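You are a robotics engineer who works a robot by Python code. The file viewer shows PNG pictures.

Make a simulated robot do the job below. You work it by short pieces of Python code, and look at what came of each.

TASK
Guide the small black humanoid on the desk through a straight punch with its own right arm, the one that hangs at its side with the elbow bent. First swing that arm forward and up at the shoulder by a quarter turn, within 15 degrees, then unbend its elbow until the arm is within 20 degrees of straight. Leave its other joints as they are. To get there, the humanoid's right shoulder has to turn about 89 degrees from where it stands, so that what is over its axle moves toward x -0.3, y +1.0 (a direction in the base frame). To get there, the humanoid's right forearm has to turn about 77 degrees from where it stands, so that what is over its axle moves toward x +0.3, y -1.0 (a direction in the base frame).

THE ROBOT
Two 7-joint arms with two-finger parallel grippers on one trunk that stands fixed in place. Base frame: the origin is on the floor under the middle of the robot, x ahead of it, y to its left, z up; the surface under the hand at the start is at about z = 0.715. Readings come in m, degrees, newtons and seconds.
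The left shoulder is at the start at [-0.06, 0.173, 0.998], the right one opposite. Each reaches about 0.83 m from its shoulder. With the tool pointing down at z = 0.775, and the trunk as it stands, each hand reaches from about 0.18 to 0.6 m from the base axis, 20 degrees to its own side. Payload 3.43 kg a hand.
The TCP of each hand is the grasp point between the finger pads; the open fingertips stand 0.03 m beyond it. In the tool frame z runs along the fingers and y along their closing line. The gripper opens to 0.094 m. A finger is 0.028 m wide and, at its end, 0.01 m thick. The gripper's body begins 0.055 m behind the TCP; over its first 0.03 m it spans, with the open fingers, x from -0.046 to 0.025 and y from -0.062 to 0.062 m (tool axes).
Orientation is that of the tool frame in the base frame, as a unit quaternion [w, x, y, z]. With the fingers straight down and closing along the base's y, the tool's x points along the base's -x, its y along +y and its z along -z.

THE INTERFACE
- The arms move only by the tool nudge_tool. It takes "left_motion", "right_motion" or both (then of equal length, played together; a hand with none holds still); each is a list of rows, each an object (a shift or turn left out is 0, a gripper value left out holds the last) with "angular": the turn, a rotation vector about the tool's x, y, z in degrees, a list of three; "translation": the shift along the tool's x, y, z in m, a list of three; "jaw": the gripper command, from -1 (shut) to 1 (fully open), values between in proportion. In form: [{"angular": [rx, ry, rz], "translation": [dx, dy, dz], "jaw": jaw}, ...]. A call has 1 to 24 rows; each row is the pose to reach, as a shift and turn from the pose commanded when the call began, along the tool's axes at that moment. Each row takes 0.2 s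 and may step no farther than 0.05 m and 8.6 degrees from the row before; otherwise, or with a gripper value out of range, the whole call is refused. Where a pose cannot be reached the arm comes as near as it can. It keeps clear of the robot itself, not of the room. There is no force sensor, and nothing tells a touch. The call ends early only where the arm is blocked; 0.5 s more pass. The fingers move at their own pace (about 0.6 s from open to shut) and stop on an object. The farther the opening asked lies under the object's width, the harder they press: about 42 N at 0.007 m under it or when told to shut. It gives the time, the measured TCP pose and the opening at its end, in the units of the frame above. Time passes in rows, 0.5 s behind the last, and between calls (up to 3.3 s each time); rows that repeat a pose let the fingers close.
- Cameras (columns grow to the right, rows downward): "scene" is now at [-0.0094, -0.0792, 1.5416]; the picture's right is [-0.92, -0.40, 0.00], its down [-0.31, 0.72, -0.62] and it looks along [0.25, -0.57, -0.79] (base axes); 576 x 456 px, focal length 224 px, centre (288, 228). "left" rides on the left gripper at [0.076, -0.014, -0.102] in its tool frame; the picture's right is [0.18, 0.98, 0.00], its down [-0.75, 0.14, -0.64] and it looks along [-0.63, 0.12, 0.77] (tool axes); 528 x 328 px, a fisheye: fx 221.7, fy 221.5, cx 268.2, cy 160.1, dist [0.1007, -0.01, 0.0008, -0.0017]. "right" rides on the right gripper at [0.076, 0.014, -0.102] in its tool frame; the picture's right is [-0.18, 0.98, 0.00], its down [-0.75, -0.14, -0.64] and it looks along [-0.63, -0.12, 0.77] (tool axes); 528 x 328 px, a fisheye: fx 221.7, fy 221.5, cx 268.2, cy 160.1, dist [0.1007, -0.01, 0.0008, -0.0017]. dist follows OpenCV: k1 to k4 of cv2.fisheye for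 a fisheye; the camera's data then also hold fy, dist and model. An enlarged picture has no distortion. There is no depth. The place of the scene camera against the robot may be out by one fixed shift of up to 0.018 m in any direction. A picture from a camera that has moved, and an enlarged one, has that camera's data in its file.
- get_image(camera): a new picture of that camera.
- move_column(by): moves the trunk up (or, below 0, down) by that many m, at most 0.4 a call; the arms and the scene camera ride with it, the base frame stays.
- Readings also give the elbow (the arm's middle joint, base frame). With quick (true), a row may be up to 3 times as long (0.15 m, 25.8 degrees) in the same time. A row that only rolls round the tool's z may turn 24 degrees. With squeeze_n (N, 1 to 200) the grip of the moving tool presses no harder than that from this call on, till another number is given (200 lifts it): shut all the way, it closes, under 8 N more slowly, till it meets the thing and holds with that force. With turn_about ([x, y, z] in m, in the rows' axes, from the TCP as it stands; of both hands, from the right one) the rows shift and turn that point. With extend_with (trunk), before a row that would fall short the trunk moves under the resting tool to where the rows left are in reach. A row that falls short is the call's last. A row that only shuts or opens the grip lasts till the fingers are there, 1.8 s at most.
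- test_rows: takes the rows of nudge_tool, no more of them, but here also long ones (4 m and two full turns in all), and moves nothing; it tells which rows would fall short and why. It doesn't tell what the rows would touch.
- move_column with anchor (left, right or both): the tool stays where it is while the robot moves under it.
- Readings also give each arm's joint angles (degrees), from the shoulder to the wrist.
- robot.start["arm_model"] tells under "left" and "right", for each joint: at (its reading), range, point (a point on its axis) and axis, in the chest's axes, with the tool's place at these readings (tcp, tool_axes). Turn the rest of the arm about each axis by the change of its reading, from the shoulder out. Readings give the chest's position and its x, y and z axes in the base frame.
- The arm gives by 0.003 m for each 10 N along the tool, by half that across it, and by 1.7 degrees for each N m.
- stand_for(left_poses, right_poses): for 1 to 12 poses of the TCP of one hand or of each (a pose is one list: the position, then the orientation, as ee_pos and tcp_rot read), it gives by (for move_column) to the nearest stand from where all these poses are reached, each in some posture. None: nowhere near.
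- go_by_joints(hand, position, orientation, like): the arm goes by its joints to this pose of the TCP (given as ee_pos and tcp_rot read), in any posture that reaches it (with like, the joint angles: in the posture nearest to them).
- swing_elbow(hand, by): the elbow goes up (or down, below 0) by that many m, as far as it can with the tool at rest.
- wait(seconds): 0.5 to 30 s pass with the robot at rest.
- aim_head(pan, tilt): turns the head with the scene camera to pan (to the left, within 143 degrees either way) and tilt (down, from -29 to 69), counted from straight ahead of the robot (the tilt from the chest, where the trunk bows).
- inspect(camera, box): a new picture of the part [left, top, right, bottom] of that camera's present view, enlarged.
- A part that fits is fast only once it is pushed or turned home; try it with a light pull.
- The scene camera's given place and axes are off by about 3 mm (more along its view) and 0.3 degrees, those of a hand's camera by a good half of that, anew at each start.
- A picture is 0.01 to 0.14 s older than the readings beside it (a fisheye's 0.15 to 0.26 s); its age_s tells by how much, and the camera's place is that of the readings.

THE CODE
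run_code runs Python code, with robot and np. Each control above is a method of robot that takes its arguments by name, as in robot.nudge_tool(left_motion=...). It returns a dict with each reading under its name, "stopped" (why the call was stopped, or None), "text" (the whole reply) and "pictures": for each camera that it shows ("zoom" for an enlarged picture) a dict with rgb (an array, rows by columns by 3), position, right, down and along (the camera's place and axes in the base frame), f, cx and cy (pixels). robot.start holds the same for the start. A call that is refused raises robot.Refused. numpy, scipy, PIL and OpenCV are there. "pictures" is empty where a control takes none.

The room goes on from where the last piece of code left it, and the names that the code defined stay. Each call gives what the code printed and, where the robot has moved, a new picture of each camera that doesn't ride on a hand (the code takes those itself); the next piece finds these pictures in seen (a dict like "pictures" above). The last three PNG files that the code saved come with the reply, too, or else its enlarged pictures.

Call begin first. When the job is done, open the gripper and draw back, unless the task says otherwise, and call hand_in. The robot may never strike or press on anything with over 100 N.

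Request:
begin()

```text
The code runs in /workdir/runs/start0.
time_s: 0.0
left_ee_pos: [0.2976, -0.0087, 1.1552]
left_tcp_rot: [0.0, 0.0, 1.0, 0.0]
left_grip_width: 0.0941
left_joint angles: [-48.2, 18.2, -2.9, 73.3, -19.3, 96.6, 43.0]
left_elbow: [0.0764, 0.1813, 1.292]
right_ee_pos: [0.2964, -0.3107, 1.1364]
right_tcp_rot: [0.0, 0.0, 1.0, 0.0]
right_grip_width: 0.094
right_joint angles: [6.0, -3.4, 6.6, 82.2, -19.5, 92.2, -3.2]
right_elbow: [0.0037, -0.2815, 1.2971]
trunk travel left (down, up): [-0.275, 0.06]
chest position: [-0.0888, -0.0005, 1.0006]
chest axes: [[0.9891, 0.0002, -0.1472], [-0.0002, 1.0, 0.0], [0.1472, 0.0, 0.9891]]
head pan, tilt: [-66.4, 51.8]
at 0 s; pictures: scene
```

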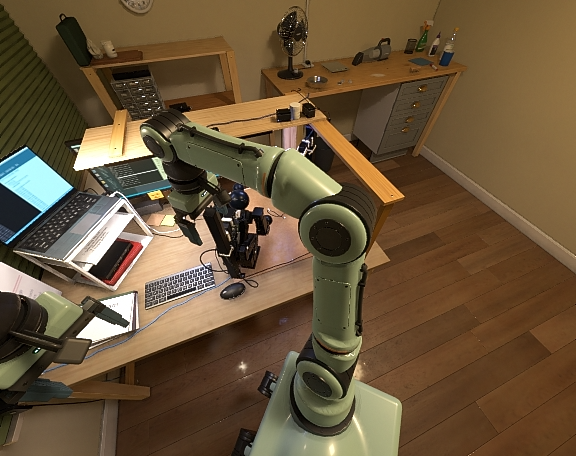

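```python
import json
from PIL import Image
s=robot.start
for k,v in s.items():
    if k not in('pictures','text'): print(k,v)
print({k:v for k,v in s['pictures']['scene'].items() if k!='rgb'})
def sv(p,n,sc=1):
    im=Image.fromarray(p['rgb'].astype(np.uint8))
    if sc!=1: im=im.resize((int(im.width*sc),int(im.height*sc)),Image.LANCZOS)
    im.save(n)
r=robot.inspect(camera='scene',box=[170,160,310,300]); sv(r['pictures']['zoom'],'z.png')
print(r['text'])
r=robot.get_image(camera='right'); sv(r['pictures']['right'],'r.png',2)
r=robot.get_image(camera='left'); sv(r['pictures']['left'],'l.png',2)
```

```text
stopped None
time_s 0.0
left_ee_pos [0.2976, -0.0087, 1.1552]
left_tcp_rot [0.0, 0.0, 1.0, 0.0]
left_grip_width 0.0941
left_joint angles [-48.2, 18.2, -2.9, 73.3, -19.3, 96.6, 43.0]
left_elbow [0.0764, 0.1813, 1.292]
right_ee_pos [0.2964, -0.3107, 1.1364]
right_tcp_rot [0.0, 0.0, 1.0, 0.0]
right_grip_width 0.094
right_joint angles [6.0, -3.4, 6.6, 82.2, -19.5, 92.2, -3.2]
right_elbow [0.0037, -0.2815, 1.2971]
trunk travel left (down, up) [-0.275, 0.06]
chest position [-0.0888, -0.0005, 1.0006]
chest axes [[0.9891, 0.0002, -0.1472], [-0.0002, 1.0, 0.0], [0.1472, 0.0, 0.9891]]
head pan, tilt [-66.4, 51.8]
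arm_model {'left': {'at': [-48.23, 18.18, -2.93, 73.26, -19.28, 96.63, 43.01], 'range': [[-129.0, 129.0], [-84.0, 118.0], [-147.0, 147.0], [2.0, 147.0], [-164.0, 164.0], [-115.0, 115.0], [-172.0, 172.0]], 'point': [[0.03, 0.1192, -0.1485], [0.03, 0.1734, 0.0], [0.0501, 0.1838, 0.094], [0.1208, 0.1817, 0.3113], [0.1878, 0.1284, 0.366], [0.3298, -0.0086, 0.4107], [0.3401, -0.0086, 0.3415]], 'axis': [[0.0, 0.3429, 0.9394], [0.7458, 0.6258, -0.2284], [-0.2078, -0.1072, -0.9723], [0.7125, 0.6644, -0.2256], [-0.7016, 0.6774, -0.221], [0.6745, 0.7314, 0.1004], [-0.1471, -0.0001, 0.9891]], 'slides': [False, False, False, False, False, False, False], 'tcp': [0.36, -0.0086, 0.2079], 'tool_axes': [[-0.9891, -0.0002, -0.1471], [-0.0002, 1.0, 0.0001], [0.1471, 0.0001, -0.9891]]}, 'right': {'at': [6.02, -3.35, 6.61, 82.24, -19.54, 92.17, -3.18], 'range': [[-129.0, 129.0], [-84.0, 118.0], [-147.0, 147.0], [2.0, 147.0], [-164.0, 164.0], [-115.0, 115.0], [-172.0, 172.0]], 'point': [[0.03, -0.1192, -0.1485], [0.03, -0.1734, 0.0], [0.0244, -0.206, 0.0909], [0.0467, -0.2823, 0.3051], [0.1333, -0.2994, 0.3554], [0.3319, -0.3105, 0.3928], [0.3422, -0.3105, 0.3235]], 'axis': [[0.0, 0.3429, -0.9394], [0.1048, 0.9342, 0.341], [-0.0581, -0.3366, 0.9399], [-0.0102, 0.9416, 0.3366], [0.9813, -0.0553, 0.1845], [0.0547, 0.9985, 0.0083], [0.1473, 0.0001, -0.9891]], 'slides': [False, False, False, False, False, False, False], 'tcp': [0.3621, -0.3105, 0.19], 'tool_axes': [[-0.9891, -0.0001, -0.1473], [-0.0001, 1.0, 0.0001], [0.1473, 0.0001, -0.9891]]}}
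{'position': array([-0.0094, -0.0792,  1.5416]), 'right': array([-0.9164, -0.4003,  0.    ]), 'down': array([-0.3146,  0.7201, -0.6185]), 'along': array([ 0.2476, -0.5668, -0.7858]), 'f': 223.9, 'cx': 288.0, 'cy': 228.0, 'age_s': 0.045}
3.26 times; it has an f, cx and cy of its own
at 0 s; pictures: z.png, r.png, l.png
```

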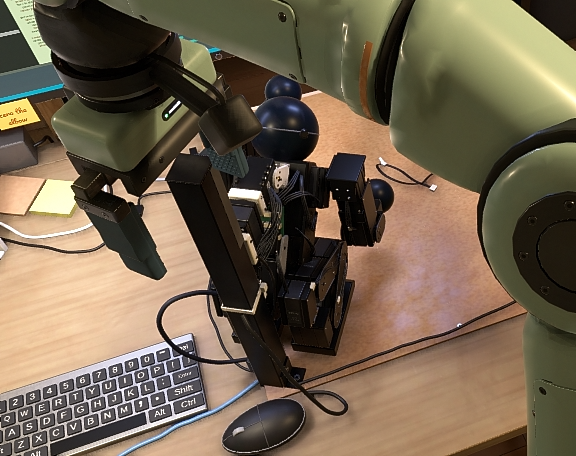

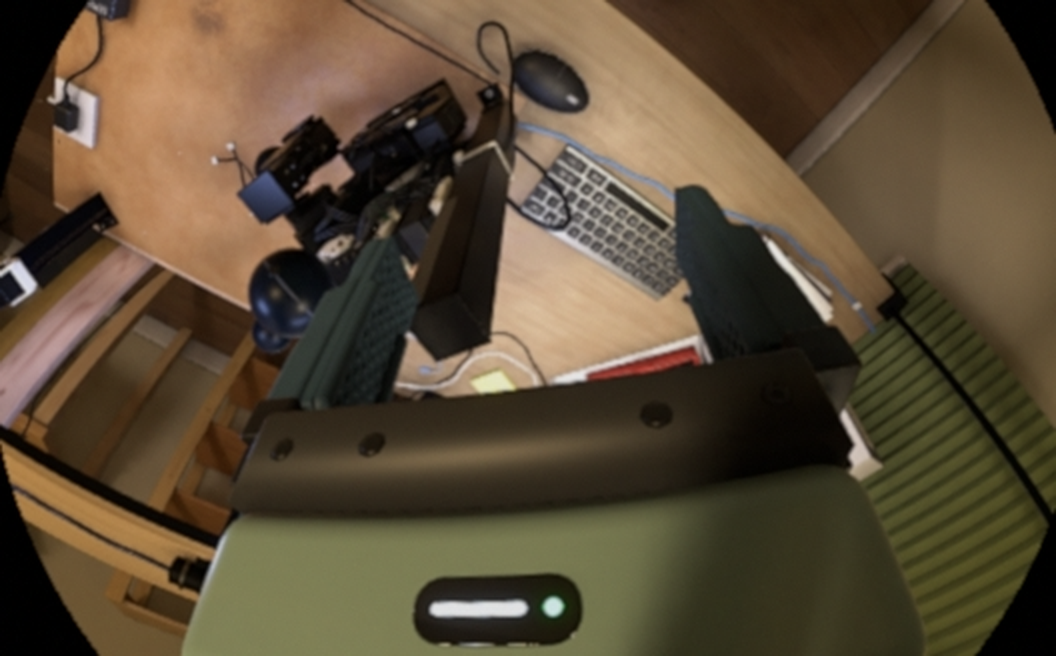

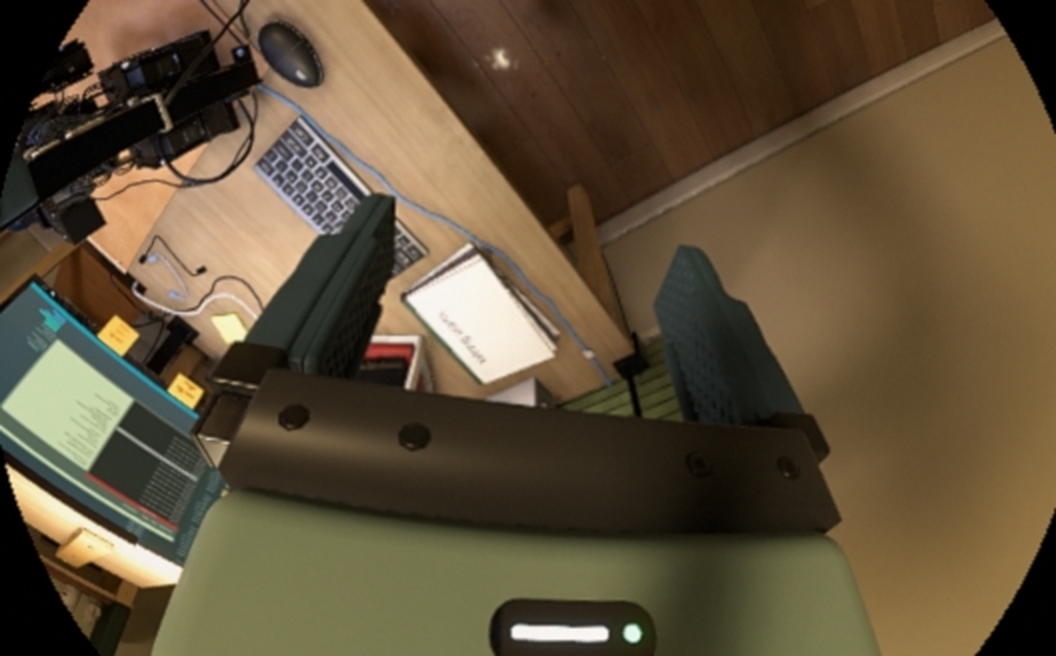

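```python
import cv2
from scipy.spatial.transform import Rotation as Rot
def meta(p): return {k:(np.round(v,4).tolist() if isinstance(v,np.ndarray) else v) for k,v in p.items() if k!='rgb'}
def gam(p,g=0.6):
    q=dict(p); q['rgb']=(255*(p['rgb']/255.)**g).astype(np.uint8); return q
P={}
r=robot.inspect(camera='scene',box=[215,175,295,255]); P['s0']=r['pictures']['zoom']; sv(gam(P['s0']),'z.png',2); print(meta(P['s0']),P['s0']['rgb'].shape)
r=robot.inspect(camera='right',box=[90,30,190,130]); P['r0']=r['pictures']['zoom']; sv(gam(P['r0']),'z2.png',2); print(meta(P['r0']),P['r0']['rgb'].shape)
r=robot.inspect(camera='scene',box=[150,60,430,340]); P['s0b']=r['pictures']['zoom']; sv(gam(P['s0b'],.8),'z3.png',2)
r=robot.get_image(camera='right'); print(meta(r['pictures']['right']))
```

```text
{'position': [-0.0094, -0.0792, 1.5416], 'right': [-0.9164, -0.4003, 0.0], 'down': [-0.3146, 0.7201, -0.6185], 'along': [0.2476, -0.5668, -0.7858], 'f': 1276.0, 'cx': 476.1, 'cy': 302.1, 'age_s': 0.045} (456, 576, 3)
{'position': [0.2199, -0.2961, 1.2386], 'right': [0.1828, 0.9832, 0.0], 'down': [0.754, -0.1403, 0.6417], 'along': [0.6309, -0.1172, -0.7669], 'f': 751.3, 'cx': 802.2, 'cy': 609.8, 'age_s': 0.197} (528, 528, 3)
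{'position': [0.2199, -0.2961, 1.2386], 'right': [0.1828, 0.9832, 0.0], 'down': [0.754, -0.1403, 0.6417], 'along': [0.6309, -0.1172, -0.7669], 'f': 221.7, 'cx': 268.2, 'cy': 160.1, 'fy': 221.5, 'dist': [0.1007, -0.01, 0.0008, -0.0017], 'model': 'fisheye', 'age_s': 0.197}
at 0 s; pictures: z.png, z2.png, z3.png
```

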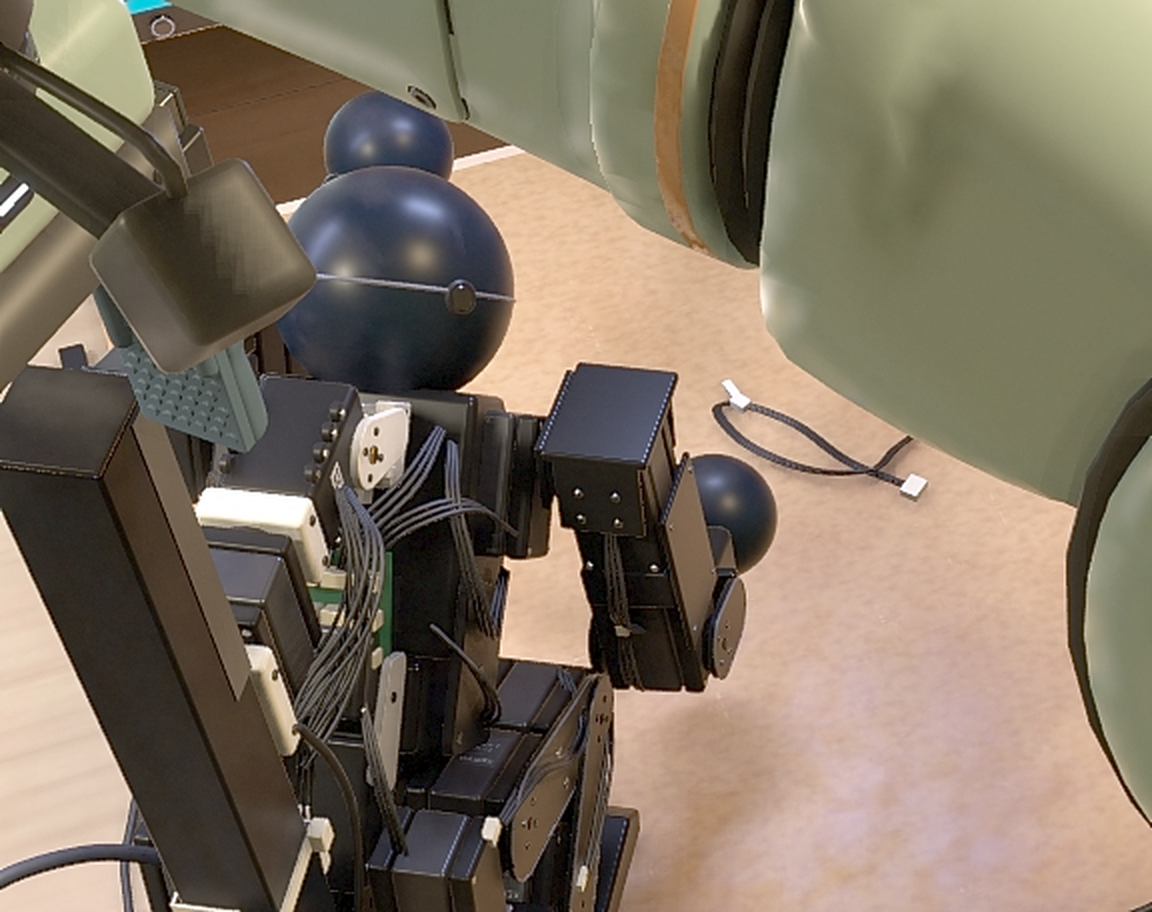

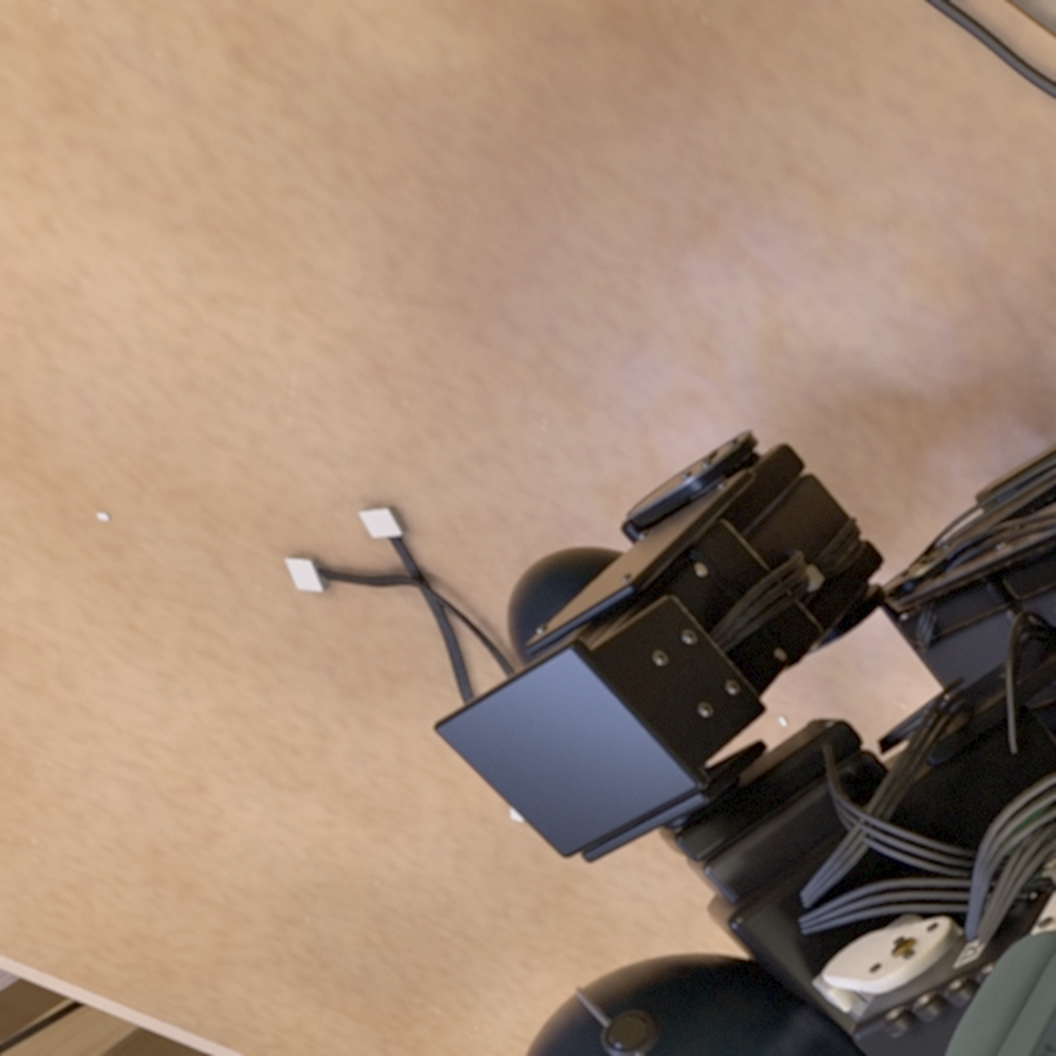

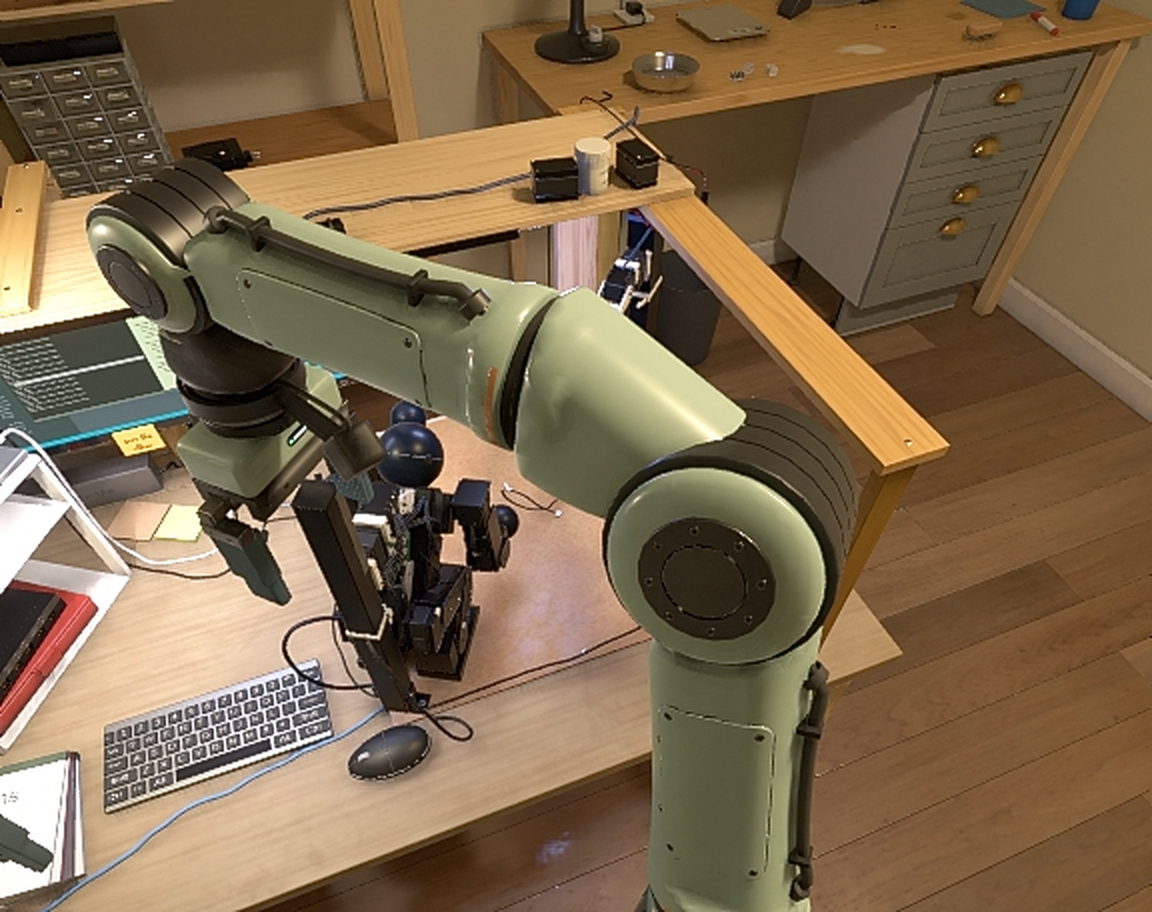

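```python
def ray(p,u,v,sc=2):
    u=(u+.5)/sc-.5; v=(v+.5)/sc-.5
    if p.get('model')=='fisheye':
        K=np.array([[p['f'],0,p['cx']],[0,p['fy'],p['cy']],[0,0,1]])
        x,y=cv2.fisheye.undistortPoints(np.array([[[u,v]]],float),K,np.array(p['dist']))[0,0]
    else:
        x=(u-p['cx'])/p['f']; y=(v-p['cy'])/p['f']
    d=x*np.array(p['right'])+y*np.array(p['down'])+np.array(p['along'])
    return np.array(p['position']),d/np.linalg.norm(d)
def tri(*obs):
    A=np.zeros((3,3));b=np.zeros(3);R=[ray(P[o[0]],*o[1:]) for o in obs]
    for o,d in R:
        M=np.eye(3)-np.outer(d,d);A+=M;b+=M@o
    X=np.linalg.solve(A,b)
    return X,[round(float(np.linalg.norm(np.cross(X-o,d))),4) for o,d in R]
def proj(p,X,sc=2):
    d=np.array(X)-p['position']; x,y,z=d@p['right'],d@p['down'],d@p['along']
    if p.get('model')=='fisheye':
        r=np.hypot(x,y);th=np.arctan2(r,z);k=p['dist'];td=th*(1+k[0]*th**2+k[1]*th**4+k[2]*th**6+k[3]*th**8)
        u=p['cx']+p['f']*td*x/r; v=p['cy']+p['fy']*td*y/r
    else: u=p['cx']+p['f']*x/z; v=p['cy']+p['f']*y/z
    return np.array([(u+.5)*sc-.5,(v+.5)*sc-.5])
def onz(k,u,v,z,sc=2):
    o,d=ray(P[k],u,v,sc); return o+d*(z-o[2])/d[2]
np.set_printoptions(precision=4,suppress=True)
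for n,a,b in [('BL',(540,452),(703,792)),('BR',(644,463),(579,643)),('FR',(677,373),(436,726)),('FL',(578,364),(565,855)),('conn1',(912,487),(380,522)),('conn2',(737,395),(305,575)),('ear',(460,297),(630,1032)),('horn',(373,455),(903,946)),('tie',(624,630),(812,576)),('screw',(654,567),(700,568))]:
    print(n,*tri(('s0',*a),('r0',*b)))
for n,a in [('beam near end R',(948,447)),('beam near end L',(885,473)),('beam far',(695,193))]:
    print(n,[onz('s0b',*a,z) for z in (1.0,1.1,1.2)])
print('desk corner',onz('s0b',902,653,.715),'post base',onz('s0b',405,705,.715))
```

```text
BL [ 0.308  -0.4924  0.9668] [0.0043, 0.0043]
BR [ 0.2795 -0.5035  0.9616] [0.0054, 0.0054]
FR [ 0.2928 -0.5507  0.9489] [0.0054, 0.0054]
FL [ 0.3206 -0.5379  0.9542] [0.005, 0.005]
conn1 [ 0.2821 -0.7014  0.7403] [0.0047, 0.0047]
conn2 [ 0.2582 -0.5288  0.9773] [0.004, 0.004]
ear [ 0.3469 -0.5213  0.9878] [0.0054, 0.0054]
horn [ 0.3184 -0.4333  1.0241] [0.0032, 0.0032]
tie [ 0.2901 -0.4939  0.8883] [0.0039, 0.0039]
screw [ 0.2786 -0.4994  0.919 ] [0.0044, 0.0044]
beam near end R [array([-0.1518, -0.7549,  1.    ]), array([-0.1255, -0.6301,  1.1   ]), array([-0.0992, -0.5054,  1.2   ])]
beam near end L [array([-0.0965, -0.6891,  1.    ]), array([-0.0804, -0.5765,  1.1   ]), array([-0.0643, -0.4639,  1.2   ])]
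beam far [array([ 0.2624, -1.1801,  1.    ]), array([ 0.2123, -0.9768,  1.1   ]), array([ 0.1621, -0.7736,  1.2   ])]
desk corner [-0.2127 -0.6886  0.715 ] post base [ 0.3386 -0.3678  0.715 ]
at 0 s; pictures: none, as the robot has not moved
```

```python
def q2R(q): return Rot.from_quat([q[1],q[2],q[3],q[0]])
def R2q(R):
    q=R.as_quat(); return [float(q[3]),float(q[0]),float(q[1]),float(q[2])]
last=dict(robot.start)
CMD={'right':(np.array(s['right_ee_pos']),q2R(s['right_tcp_rot'])),'left':(np.array(s['left_ee_pos']),q2R(s['left_tcp_rot']))}
def show(r,h='right'):
    print(h,'pos',r[h+'_ee_pos'],'q',r[h+'_tcp_rot'],'w',r[h+'_grip_width'],'J',r[h+'_joint angles'],'elb',r[h+'_elbow'],'stop',r['stopped'],'t',r['time_s'])
def mkrows(poses,h='right',jaw=None,base=None):
    p0,R0=base or CMD[h]; rows=[]
    for p,R in poses:
        d={'translation':R0.inv().apply(np.array(p)-p0).tolist(),'angular':np.degrees((R0.inv()*R).as_rotvec()).tolist()}
        if jaw is not None: d['jaw']=jaw
        rows.append(d)
    return rows
def interp(a,b,ds=0.03,da=6):
    dv=(a[1].inv()*b[1]).as_rotvec()
    n=int(max(1,np.ceil(np.linalg.norm(b[0]-a[0])/ds),np.ceil(np.degrees(np.linalg.norm(dv))/da)))
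    return [(a[0]+(b[0]-a[0])*t,a[1]*Rot.from_rotvec(dv*t)) for t in np.arange(1,n+1)/n]
def play(poses,h='right',jaw=None,**kw):
    global last
    for i in range(0,len(poses),24):
        ch=poses[i:i+24]
        r=robot.nudge_tool(**{h+'_motion':mkrows(ch,h,jaw)},**kw); last=r
        meas=(np.array(r[h+'_ee_pos']),q2R(r[h+'_tcp_rot']))
        e=meas[0]-ch[-1][0]; ea=np.degrees((ch[-1][1].inv()*meas[1]).magnitude())
        if r['stopped'] or np.linalg.norm(e)>0.01 or ea>4:
            print('!!',r['text']); CMD[h]=meas; return r
        CMD[h]=ch[-1]
    show(r,h); print('  err',e,round(ea,2)); return r
def goto(p,R=None,h='right',ds=0.03,da=6,**kw):
    return play(interp(CMD[h],(np.array(p,float),R or CMD[h][1]),ds,da),h,**kw)
def test(poses,h='right'):
    r=robot.test_rows(**{h+'_motion':mkrows(poses,h)}); print(r['text']); return r
def Rz(a): return Rot.from_euler('z',a,degrees=True)
Rdown=q2R([0,0,1,0])
def snap(k,cam='right',box=None,g=0.65,sc=2):
    if box is None: p=robot.get_image(camera=cam)['pictures'][cam]
    else: p=robot.inspect(camera=cam,box=[int(b) for b in box])['pictures']['zoom']
    P[k]=p; sv(gam(p,g),k+'.png',sc); return p
snap('r0f')
print('post top',tri(('s0',65,420),('r0f',452,325)))
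test([(np.array([0.2,-0.33,1.16]),Rz(-80)*Rdown)])
```

```text
post top (array([ 0.3036, -0.337 ,  1.1405]), [0.0046, 0.0046])
every row is in reach
at 0 s; pictures: scene, r0f.png
```

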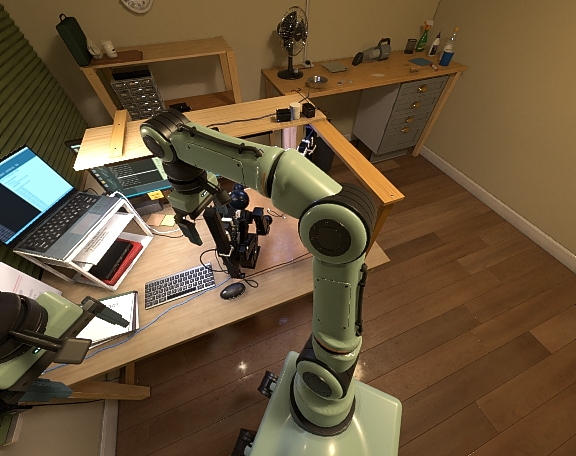

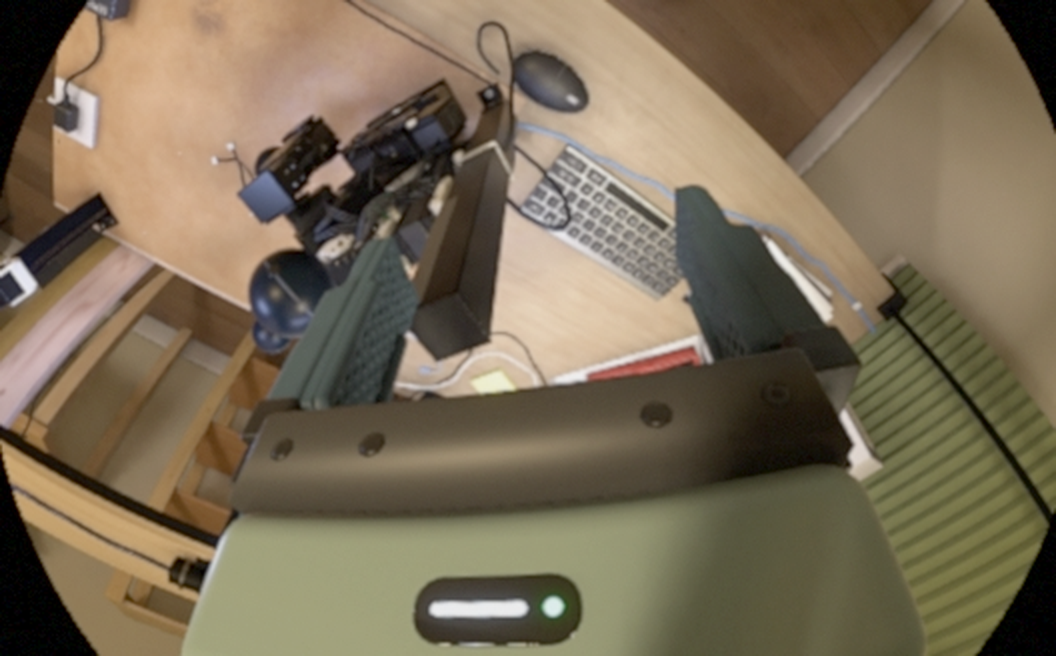

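```python
goto([0.27,-0.30,1.17])
goto([0.19,-0.33,1.17],Rz(-70)*Rdown)
snap('r1f')
```

```text
right pos [0.2699, -0.2997, 1.1704] q [0.001, 0.0, 1.0, 0.0] w 0.094 J [4.6, -7.3, 8.5, 81.3, -19.5, 97.8, -1.7] elb [-0.0214, -0.2777, 1.3011] stop None t 1.0
  err [-0.0001  0.0003  0.0004] 0.11
right pos [0.1905, -0.3295, 1.1702] q [0.002, 0.573, 0.819, 0.001] w 0.094 J [17.2, -21.1, 8.7, 93.0, -15.2, 95.6, 56.5] elb [-0.0943, -0.2523, 1.3063] stop None t 4.0
  err [0.0005 0.0005 0.0002] 0.26
at 4 s; pictures: scene, r1f.png
```

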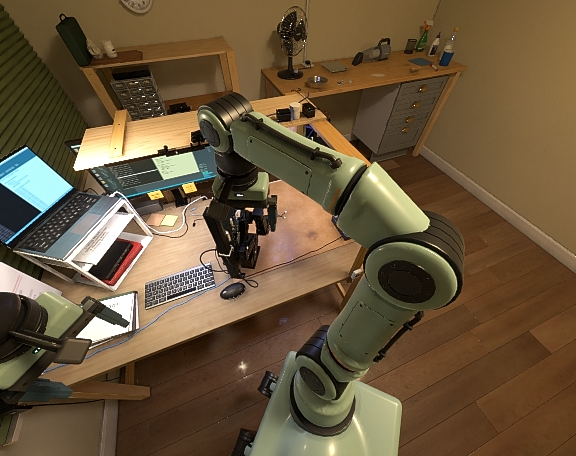

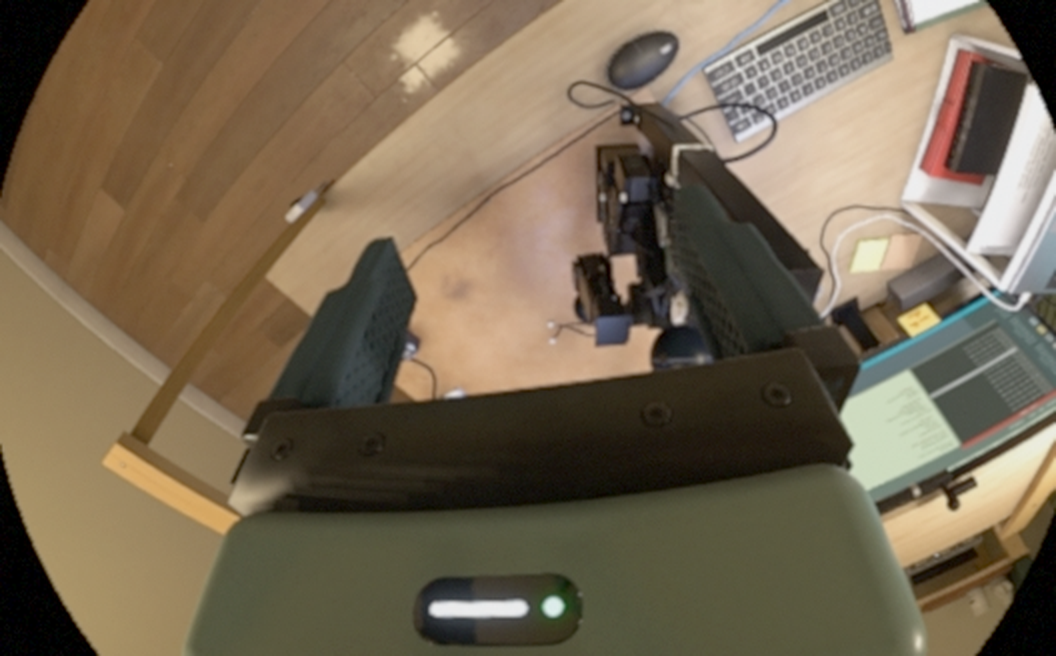

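```python
print('beamR',tri(('s0b',948,447),('r1f',104,463)))
print('beamL',tri(('s0b',885,473),('r1f',120,440)))
print('deskcorner',tri(('s0b',902,653),('r1f',266,278)))
print('postbase',onz('r1f',328,188,.715),onz('r1f',316,208,.715))
snap('r1',box=[265,110,345,190])
snap('s1','scene',box=[300,150,420,300])
snap('s1b','scene',box=[230,80,350,200])
```

```text
beamR (array([-0.1135, -0.5614,  1.1489]), [0.0052, 0.0052])
beamL (array([-0.0742, -0.5211,  1.1441]), [0.004, 0.004])
deskcorner (array([-0.2218, -0.7204,  0.6782]), [0.0038, 0.0038])
postbase [-0.0678 -0.5241  0.715 ] [-0.0894 -0.5575  0.715 ]
at 4 s; pictures: r1.png, s1.png, s1b.png
```

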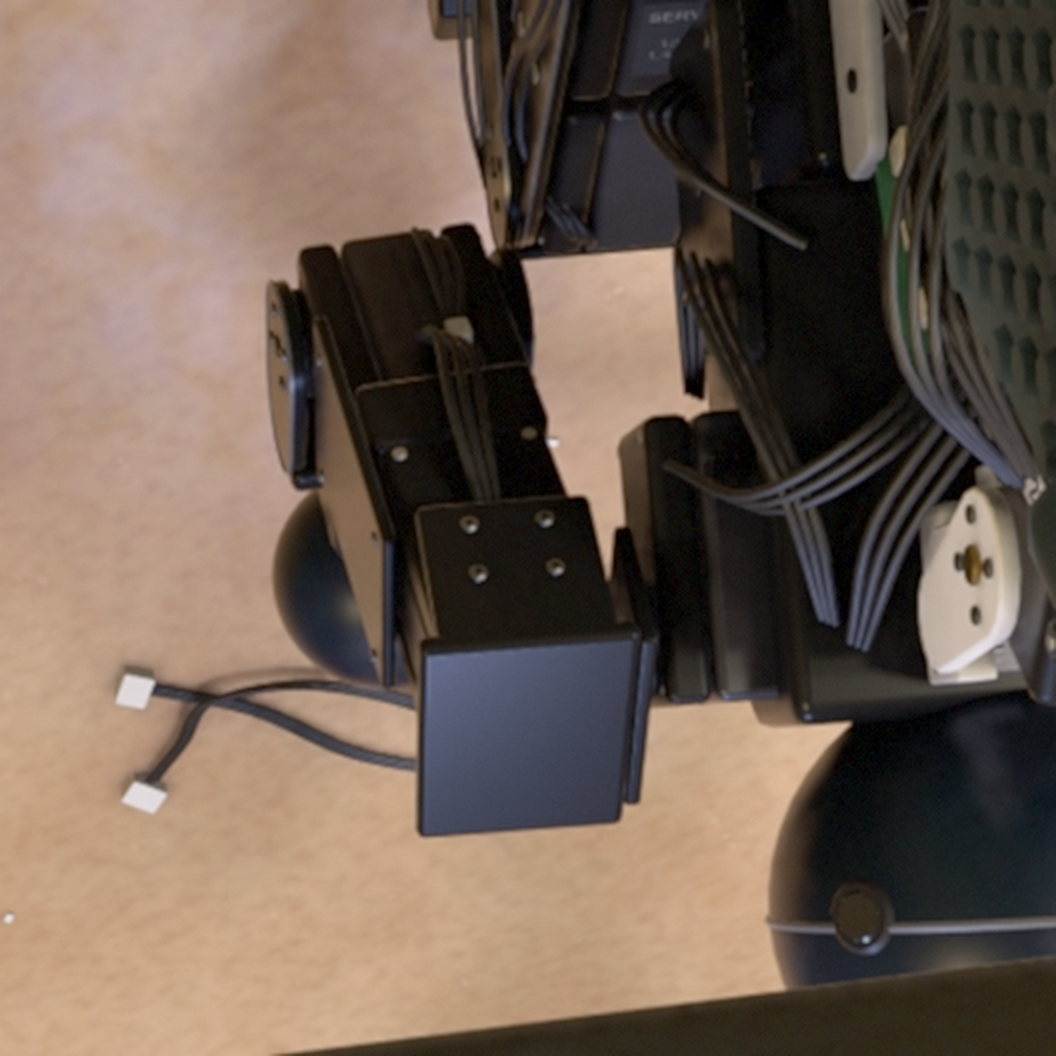

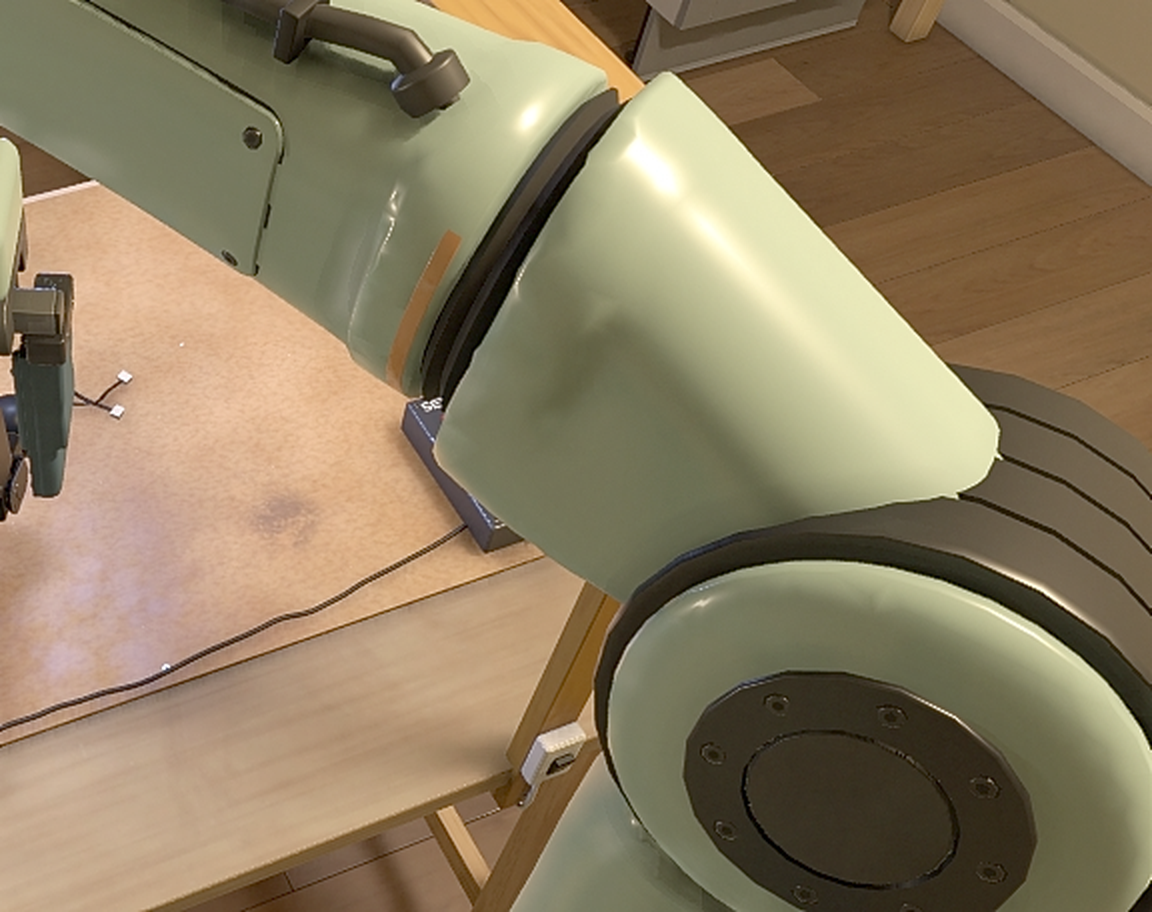

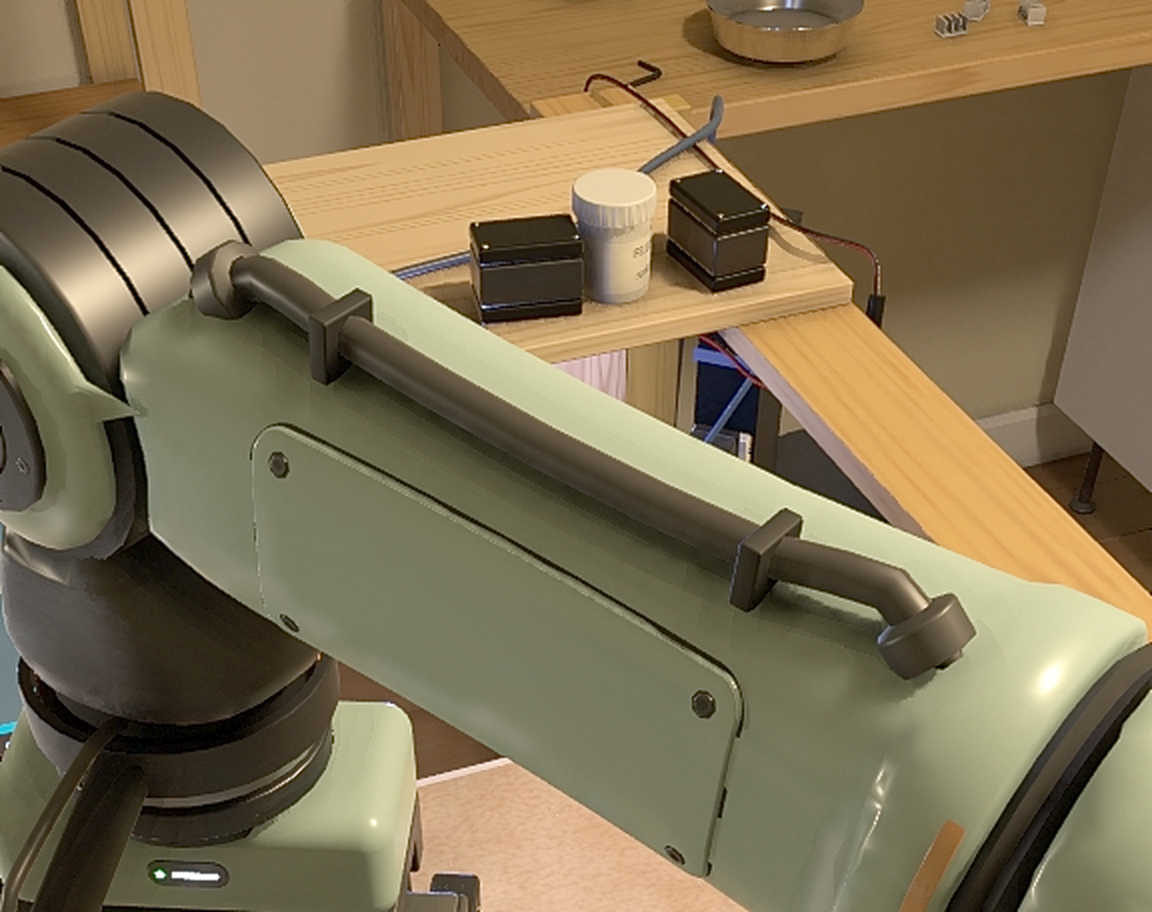

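```python
pts={}
for n,a,b in [('BL',(703,792),(638,634)),('BR',(579,643),(423,649)),('FR',(436,726),(419,835)),('FL',(565,855),(621,821)),('conn1',(380,522),(135,689)),('conn2',(305,575),(145,796)),('ear',(630,1032),(860,915)),('horn',(903,946),(973,565)),('tie',(812,576),(457,328)),('screw',(700,568),(399,453)),('screwb',(780,654),(530,433)),('s1',(688,636),(469,524)),('s2',(659,657),(478,573)),('s3',(732,687),(545,519)),('s4',(705,709),(556,567)),('dot',(102,516),(8,917))]:
    X,e=tri(('r0',*a),('r1',*b)); pts[n]=X; print(n,X,e)
AM=robot.start['arm_model']['right']
def fk(J,rd=None):
    rd=rd or last
    C=np.array(rd['chest position']);A=np.array(rd['chest axes']).T
    R=Rot.identity();t=np.zeros(3);out=[]
    for j in range(7):
        p=np.array(AM['point'][j]);a=np.array(AM['axis'][j]);a=a/np.linalg.norm(a)
        out.append(C+A@(R.apply(p)+t))
        Rj=Rot.from_rotvec(a*np.radians(J[j]-AM['at'][j]))
        t=R.apply(p-Rj.apply(p))+t; R=R*Rj
    tcp=C+A@(R.apply(AM['tcp'])+t)
    Rt=Rot.from_matrix(A@R.as_matrix()@np.array(AM['tool_axes']).T)
    return tcp,Rt,np.array(out)
a=fk(last['right_joint angles']);print(a[0],R2q(a[1]),a[2]); print(last['chest position'],last['chest axes'])
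print('shelf corner',onz('s1b',851,283,1.17),onz('s1b',560,342,1.17), 'beam far',onz('s1b',855,308,1.15),onz('s1b',742,330,1.15))
for uv in [(74,168),(85,129),(160,156)]: print(onz.__name__,[ (lambda o,d:o+d*(1.17-o[2])/d[2])(*ray(s['pictures']['scene'],*uv,1))])
```

```text
BL [ 0.317  -0.5097  0.9363] [0.0011, 0.0011]
BR [ 0.2817 -0.5094  0.9465] [0.0015, 0.0015]
FR [ 0.2938 -0.5554  0.9371] [0.0014, 0.0014]
FL [ 0.3206 -0.5375  0.9484] [0.0011, 0.0011]
conn1 [ 0.2841 -0.7177  0.7147] [0.0015, 0.0015]
conn2 [ 0.2954 -0.7609  0.7072] [0.0018, 0.0018]
ear [ 0.3485 -0.5248  0.9773] [0.0011, 0.0011]
horn [ 0.3371 -0.4557  0.9835] [0.0008, 0.0008]
tie [ 0.2945 -0.5021  0.8677] [0.0011, 0.0011]
screw [ 0.2822 -0.5074  0.8997] [0.0011, 0.0011]
screwb [ 0.3022 -0.5002  0.8996] [0.0011, 0.0011]
s1 [ 0.2897 -0.5027  0.9233] [0.001, 0.001]
s2 [ 0.2899 -0.5036  0.9344] [0.001, 0.001]
s3 [ 0.3004 -0.4983  0.9253] [0.0011, 0.0011]
s4 [ 0.3009 -0.4995  0.9358] [0.001, 0.001]
dot [ 0.2681 -0.8284  0.6917] [0.0016, 0.0016]
[ 0.1916 -0.3304  1.1681] [0.0015770996150956027, 0.5728571207239774, 0.8196536112384162, 0.00043540379158560686] [[-0.081  -0.1196  0.8493]
 [-0.0591 -0.1738  0.9962]
 [-0.079  -0.1951  1.0884]
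 [-0.0915 -0.2533  1.309 ]
 [-0.0049 -0.2835  1.3527]
 [ 0.191  -0.3301  1.3731]
 [ 0.1912 -0.3302  1.3031]]
[-0.0888, -0.0004, 1.0006] [[0.9891, 0.0, -0.1471], [0.0, 1.0, -0.0001], [0.1471, 0.0001, 0.9891]]
shelf corner [ 0.182  -0.8477  1.17  ] [ 0.282  -0.7454  1.17  ] beam far [ 0.1831 -0.8662  1.15  ] [ 0.2248 -0.8252  1.15  ]
onz [array([ 0.7144, -0.3052,  1.17  ])]
onz [array([ 0.8737, -0.458 ,  1.17  ])]
onz [array([ 0.5431, -0.4398,  1.17  ])]
at 4 s; pictures: none, as the robot has not moved
```

```python
from scipy.optimize import least_squares
def setaxes(a):
    global L,F,U,Rside
    L=np.array([np.cos(np.radians(a)),np.sin(np.radians(a)),0]);F=np.array([L[1],-L[0],0]);U=np.array([0,0,1.])
    Rside=Rot.from_matrix(np.array([U,F,L]).T)
setaxes(16.5)
def swing(a): return Rot.from_rotvec(-L*np.radians(a))   # bottom moves forward
print(swing(10).apply(-U)@F)
rng=np.array(AM['range'])
def ik(p,R,J0,ez=None):
    def f(J):
        t,Rt,o=fk(J)
        return np.r_[(t-p)*100,(R.inv()*Rt).as_rotvec()*20,(J-J0)*0.001,[] if ez is None else [(o[3][2]-ez)*5]]
    r=least_squares(f,np.clip(J0,rng[:,0]+1,rng[:,1]-1),bounds=(rng[:,0],rng[:,1]))
    return r.x,np.abs(r.fun[:6]).max()
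def segd(a,b,c,d):
    t=np.linspace(0,1,40)[:,None];A=a+(b-a)*t;B=c+(d-c)*t
    return np.linalg.norm(A[:,None]-B[None],axis=2).min()
OB={'post':(np.array([-0.085,-0.545,.7]),np.array([-0.085,-0.545,1.15])),'beam':(np.array([-0.095,-0.54,1.14]),np.array([0.205,-0.845,1.14])),'shelf':(np.array([0.18,-0.85,1.16]),np.array([0.71,-0.305,1.16])),'stand':(np.array([0.339,-0.368,.7]),np.array([0.339,-0.368,1.1]))}
def clear(J):
    t,Rt,o=fk(J); segs=[(o[1],o[3]),(o[3],o[5]),(o[5],t)]
    return {k:[round(float(segd(*sg,*v)),3) for sg in segs] for k,v in OB.items()}
J=np.array(last['right_joint angles'])
for p,R in [([0.2,-0.5,0.95],swing(90)*Rside),([0.22,-0.55,0.92],swing(45)*Rside),([0.22,-0.55,0.90],Rside),([0.29,-0.52,0.88],Rside),([0.31,-0.58,0.93],swing(90)*Rside),([0.31,-0.6,1.0],swing(90)*Rside),([0.33,-0.67,0.93],Rside),([0.27,-0.69,0.93],Rside)]:
    for ez in (None,1.1,1.0):
        Jn,e=ik(np.array(p),R,J,ez); print(p,ez,Jn.round(0),round(e,3),fk(Jn)[2][3].round(3),clear(Jn))
```

```text
0.17364817766693036
[0.2, -0.5, 0.95] None [-45. -84. -77. 115.   2.  36.  -8.] 0.001 [-0.264 -0.425  0.979] {'post': [0.214, 0.028, 0.089], 'beam': [0.259, 0.182, 0.199], 'shelf': [0.64, 0.391, 0.311], 'stand': [0.443, 0.386, 0.192]}
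[0.2, -0.5, 0.95] 1.1 [-43. -60. -94. 115.  44.  47. -45.] 0.001 [-0.225 -0.433  1.098] {'post': [0.179, 0.031, 0.089], 'beam': [0.173, 0.122, 0.199], 'shelf': [0.584, 0.391, 0.311], 'stand': [0.443, 0.386, 0.192]}
[0.2, -0.5, 0.95] 1.0 [-45. -80. -79. 115.  10.  37. -15.] 0.001 [-0.262 -0.427  0.999] {'post': [0.212, 0.027, 0.089], 'beam': [0.245, 0.174, 0.199], 'shelf': [0.632, 0.391, 0.311], 'stand': [0.443, 0.386, 0.192]}
[0.22, -0.55, 0.92] None [ 76.  30.  -2. 101.  88.  97. -18.] 0.0 [ 0.012 -0.44   1.168] {'post': [0.144, 0.104, 0.126], 'beam': [0.149, 0.123, 0.223], 'shelf': [0.407, 0.359, 0.3], 'stand': [0.341, 0.341, 0.218]}
[0.22, -0.55, 0.92] 1.1 [ 47.  37. -42. 101. 102. 115. -17.] 0.008 [ 0.092 -0.42   1.143] {'post': [0.216, 0.124, 0.126], 'beam': [0.217, 0.167, 0.223], 'shelf': [0.363, 0.346, 0.3], 'stand': [0.256, 0.256, 0.218]}
[0.22, -0.55, 0.92] 1.0 [ 48.  37. -42. 101. 102. 115. -17.] 0.026 [ 0.092 -0.421  1.143] {'post': [0.216, 0.124, 0.126], 'beam': [0.217, 0.167, 0.223], 'shelf': [0.363, 0.346, 0.301], 'stand': [0.256, 0.256, 0.218]}
[0.22, -0.55, 0.9] None [ 77.  33.  -1. 100.  88.  96.  25.] 0.0 [ 0.01  -0.449  1.153] {'post': [0.135, 0.103, 0.126], 'beam': [0.14, 0.124, 0.243], 'shelf': [0.401, 0.365, 0.317], 'stand': [0.342, 0.342, 0.218]}
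[0.22, -0.55, 0.9] 1.1 [ 49.  40. -40. 100. 103. 115.  27.] 0.005 [ 0.094 -0.428  1.128] {'post': [0.214, 0.124, 0.126], 'beam': [0.214, 0.176, 0.243], 'shelf': [0.358, 0.348, 0.317], 'stand': [0.254, 0.254, 0.218]}
[0.22, -0.55, 0.9] 1.0 [ 49.  40. -40. 100. 103. 115.  27.] 0.024 [ 0.094 -0.428  1.128] {'post': [0.214, 0.124, 0.126], 'beam': [0.214, 0.176, 0.243], 'shelf': [0.358, 0.348, 0.317], 'stand': [0.254, 0.254, 0.218]}
[0.29, -0.52, 0.88] None [ 69.  35.   2. 102.  94.  88.  22.] 0.0 [ 0.041 -0.445  1.143] {'post': [0.161, 0.154, 0.182], 'beam': [0.163, 0.159, 0.281], 'shelf': [0.382, 0.35, 0.318], 'stand': [0.311, 0.306, 0.16]}
[0.29, -0.52, 0.88] 1.1 [ 32.  46. -50. 102. 116. 115.  29.] 0.001 [ 0.154 -0.392  1.106] {'post': [0.278, 0.182, 0.182], 'beam': [0.284, 0.244, 0.281], 'shelf': [0.342, 0.335, 0.318], 'stand': [0.186, 0.186, 0.16]}
[0.29, -0.52, 0.88] 1.0 [ 32.  46. -50. 101. 116. 115.  29.] 0.02 [ 0.155 -0.392  1.106] {'post': [0.278, 0.182, 0.182], 'beam': [0.284, 0.244, 0.282], 'shelf': [0.342, 0.335, 0.318], 'stand': [0.186, 0.186, 0.16]}
[0.31, -0.58, 0.93] None [ 73.  35.   7.  87.  91.  85. -53.] 0.0 [ 0.03  -0.447  1.146] {'post': [0.151, 0.145, 0.219], 'beam': [0.154, 0.144, 0.225], 'shelf': [0.388, 0.299, 0.249], 'stand': [0.322, 0.315, 0.214]}
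[0.31, -0.58, 0.93] 1.1 [ 34.  47. -56.  87. 123. 114. -44.] 0.001 [ 0.15  -0.397  1.104] {'post': [0.273, 0.21, 0.219], 'beam': [0.278, 0.21, 0.225], 'shelf': [0.342, 0.297, 0.249], 'stand': [0.191, 0.191, 0.214]}
[0.31, -0.58, 0.93] 1.0 [ 33.  48. -58.  87. 125. 115. -44.] 0.016 [ 0.154 -0.395  1.1  ] {'post': [0.276, 0.211, 0.219], 'beam': [0.282, 0.211, 0.225], 'shelf': [0.341, 0.297, 0.249], 'stand': [0.187, 0.187, 0.214]}
[0.31, -0.6, 1.0] None [ 73.  29.   6.  82.  91.  86. -43.] 0.0 [ 0.026 -0.431  1.175] {'post': [0.161, 0.144, 0.228], 'beam': [0.166, 0.125, 0.155], 'shelf': [0.403, 0.242, 0.179], 'stand': [0.328, 0.316, 0.234]}
[0.31, -0.6, 1.0] 1.1 [ 31.  43. -65.  82. 126. 115. -33.] 0.005 [ 0.145 -0.389  1.127] {'post': [0.274, 0.21, 0.229], 'beam': [0.278, 0.154, 0.155], 'shelf': [0.348, 0.242, 0.179], 'stand': [0.197, 0.197, 0.234]}
[0.31, -0.6, 1.0] 1.0 [ 31.  43. -65.  82. 126. 115. -33.] 0.024 [ 0.145 -0.389  1.127] {'post': [0.274, 0.211, 0.229], 'beam': [0.278, 0.154, 0.155], 'shelf': [0.348, 0.242, 0.179], 'stand': [0.197, 0.197, 0.234]}
[0.33, -0.67, 0.93] None [82. 53. 31. 51. 69. 77. 59.] 0.0 [ 0.006 -0.487  1.053] {'post': [0.108, 0.108, 0.285], 'beam': [0.14, 0.14, 0.212], 'shelf': [0.393, 0.259, 0.231], 'stand': [0.35, 0.35, 0.302]}
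[0.33, -0.67, 0.93] 1.1 [71. 50.  4. 51. 89. 87. 57.] 0.014 [ 0.041 -0.475  1.062] {'post': [0.144, 0.143, 0.285], 'beam': [0.163, 0.159, 0.212], 'shelf': [0.374, 0.259, 0.231], 'stand': [0.316, 0.316, 0.302]}
[0.33, -0.67, 0.93] 1.0 [ 46.  65. -70.  51. 151. 111.  71.] 0.001 [ 0.128 -0.439  1.007] {'post': [0.235, 0.215, 0.285], 'beam': [0.265, 0.207, 0.212], 'shelf': [0.358, 0.259, 0.231], 'stand': [0.223, 0.223, 0.302]}
[0.27, -0.69, 0.93] None [88. 54. 31. 49. 68. 84. 60.] 0.0 [-0.023 -0.491  1.051] {'post': [0.082, 0.077, 0.258], 'beam': [0.124, 0.124, 0.21], 'shelf': [0.41, 0.273, 0.235], 'stand': [0.374, 0.382, 0.329]}
[0.27, -0.69, 0.93] 1.1 [79. 51.  7. 49. 86. 92. 58.] 0.016 [ 0.009 -0.485  1.058] {'post': [0.112, 0.106, 0.257], 'beam': [0.14, 0.137, 0.21], 'shelf': [0.391, 0.273, 0.235], 'stand': [0.347, 0.35, 0.329]}
[0.27, -0.69, 0.93] 1.0 [ 54.  63. -63.  49. 145. 115.  69.] 0.003 [ 0.092 -0.46   1.011] {'post': [0.196, 0.171, 0.258], 'beam': [0.229, 0.187, 0.21], 'shelf': [0.366, 0.273, 0.235], 'stand': [0.264, 0.264, 0.329]}
at 4 s; pictures: none, as the robot has not moved
```

```python
def safe(poses,n=4,lim=0.11,**kw):
    for i in range(0,len(poses),n):
        r=play(poses[i:i+n],**kw)
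        c=clear(r['right_joint angles']); print('   ',c)
        if r['stopped'] or min(c['post']+c['beam'])<lim or np.linalg.norm(CMD['right'][0]-poses[i:i+n][-1][0])>1e-6:
            print('HALT'); return False
    return True
tgt=(np.array([0.21,-0.48,1.02]),Rside)
ps=interp(CMD['right'],tgt)
test(ps[:24])
ok=safe(ps[:12])
snap('r2f')
```

```text
every row is in reach
right pos [0.1943, -0.3591, 1.1426] q [-0.022, 0.66, 0.734, 0.161] w 0.094 J [18.9, -21.7, -6.9, 95.9, 2.1, 87.4, 54.0] elb [-0.0984, -0.2591, 1.308] stop None t 5.4
  err [ 0.0005 -0.0005  0.0012] 0.2
    {'post': [0.318, 0.294, 0.318], 'beam': [0.316, 0.3, 0.317], 'shelf': [0.623, 0.365, 0.33], 'stand': [0.443, 0.3, 0.15]}
right pos [0.1977, -0.3878, 1.1118] q [-0.047, 0.718, 0.619, 0.317] w 0.094 J [19.5, -19.7, -23.0, 100.5, 21.2, 81.9, 48.1] elb [-0.093, -0.2693, 1.3066] stop None t 6.8
  err [ 0.0001 -0.0007 -0.0011] 0.2
    {'post': [0.309, 0.231, 0.246], 'beam': [0.307, 0.235, 0.235], 'shelf': [0.614, 0.323, 0.306], 'stand': [0.44, 0.305, 0.142]}
right pos [0.2019, -0.416, 1.0851] q [-0.066, 0.747, 0.479, 0.457] w 0.094 J [19.3, -14.8, -38.5, 106.4, 41.9, 80.9, 40.1] elb [-0.0733, -0.2813, 1.3006] stop None t 8.1
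  err [ 0.0005 -0.0003  0.0008] 0.09
    {'post': [0.296, 0.162, 0.169], 'beam': [0.295, 0.145, 0.145], 'shelf': [0.593, 0.304, 0.294], 'stand': [0.431, 0.324, 0.145]}
at 8 s; pictures: scene, r2f.png
```

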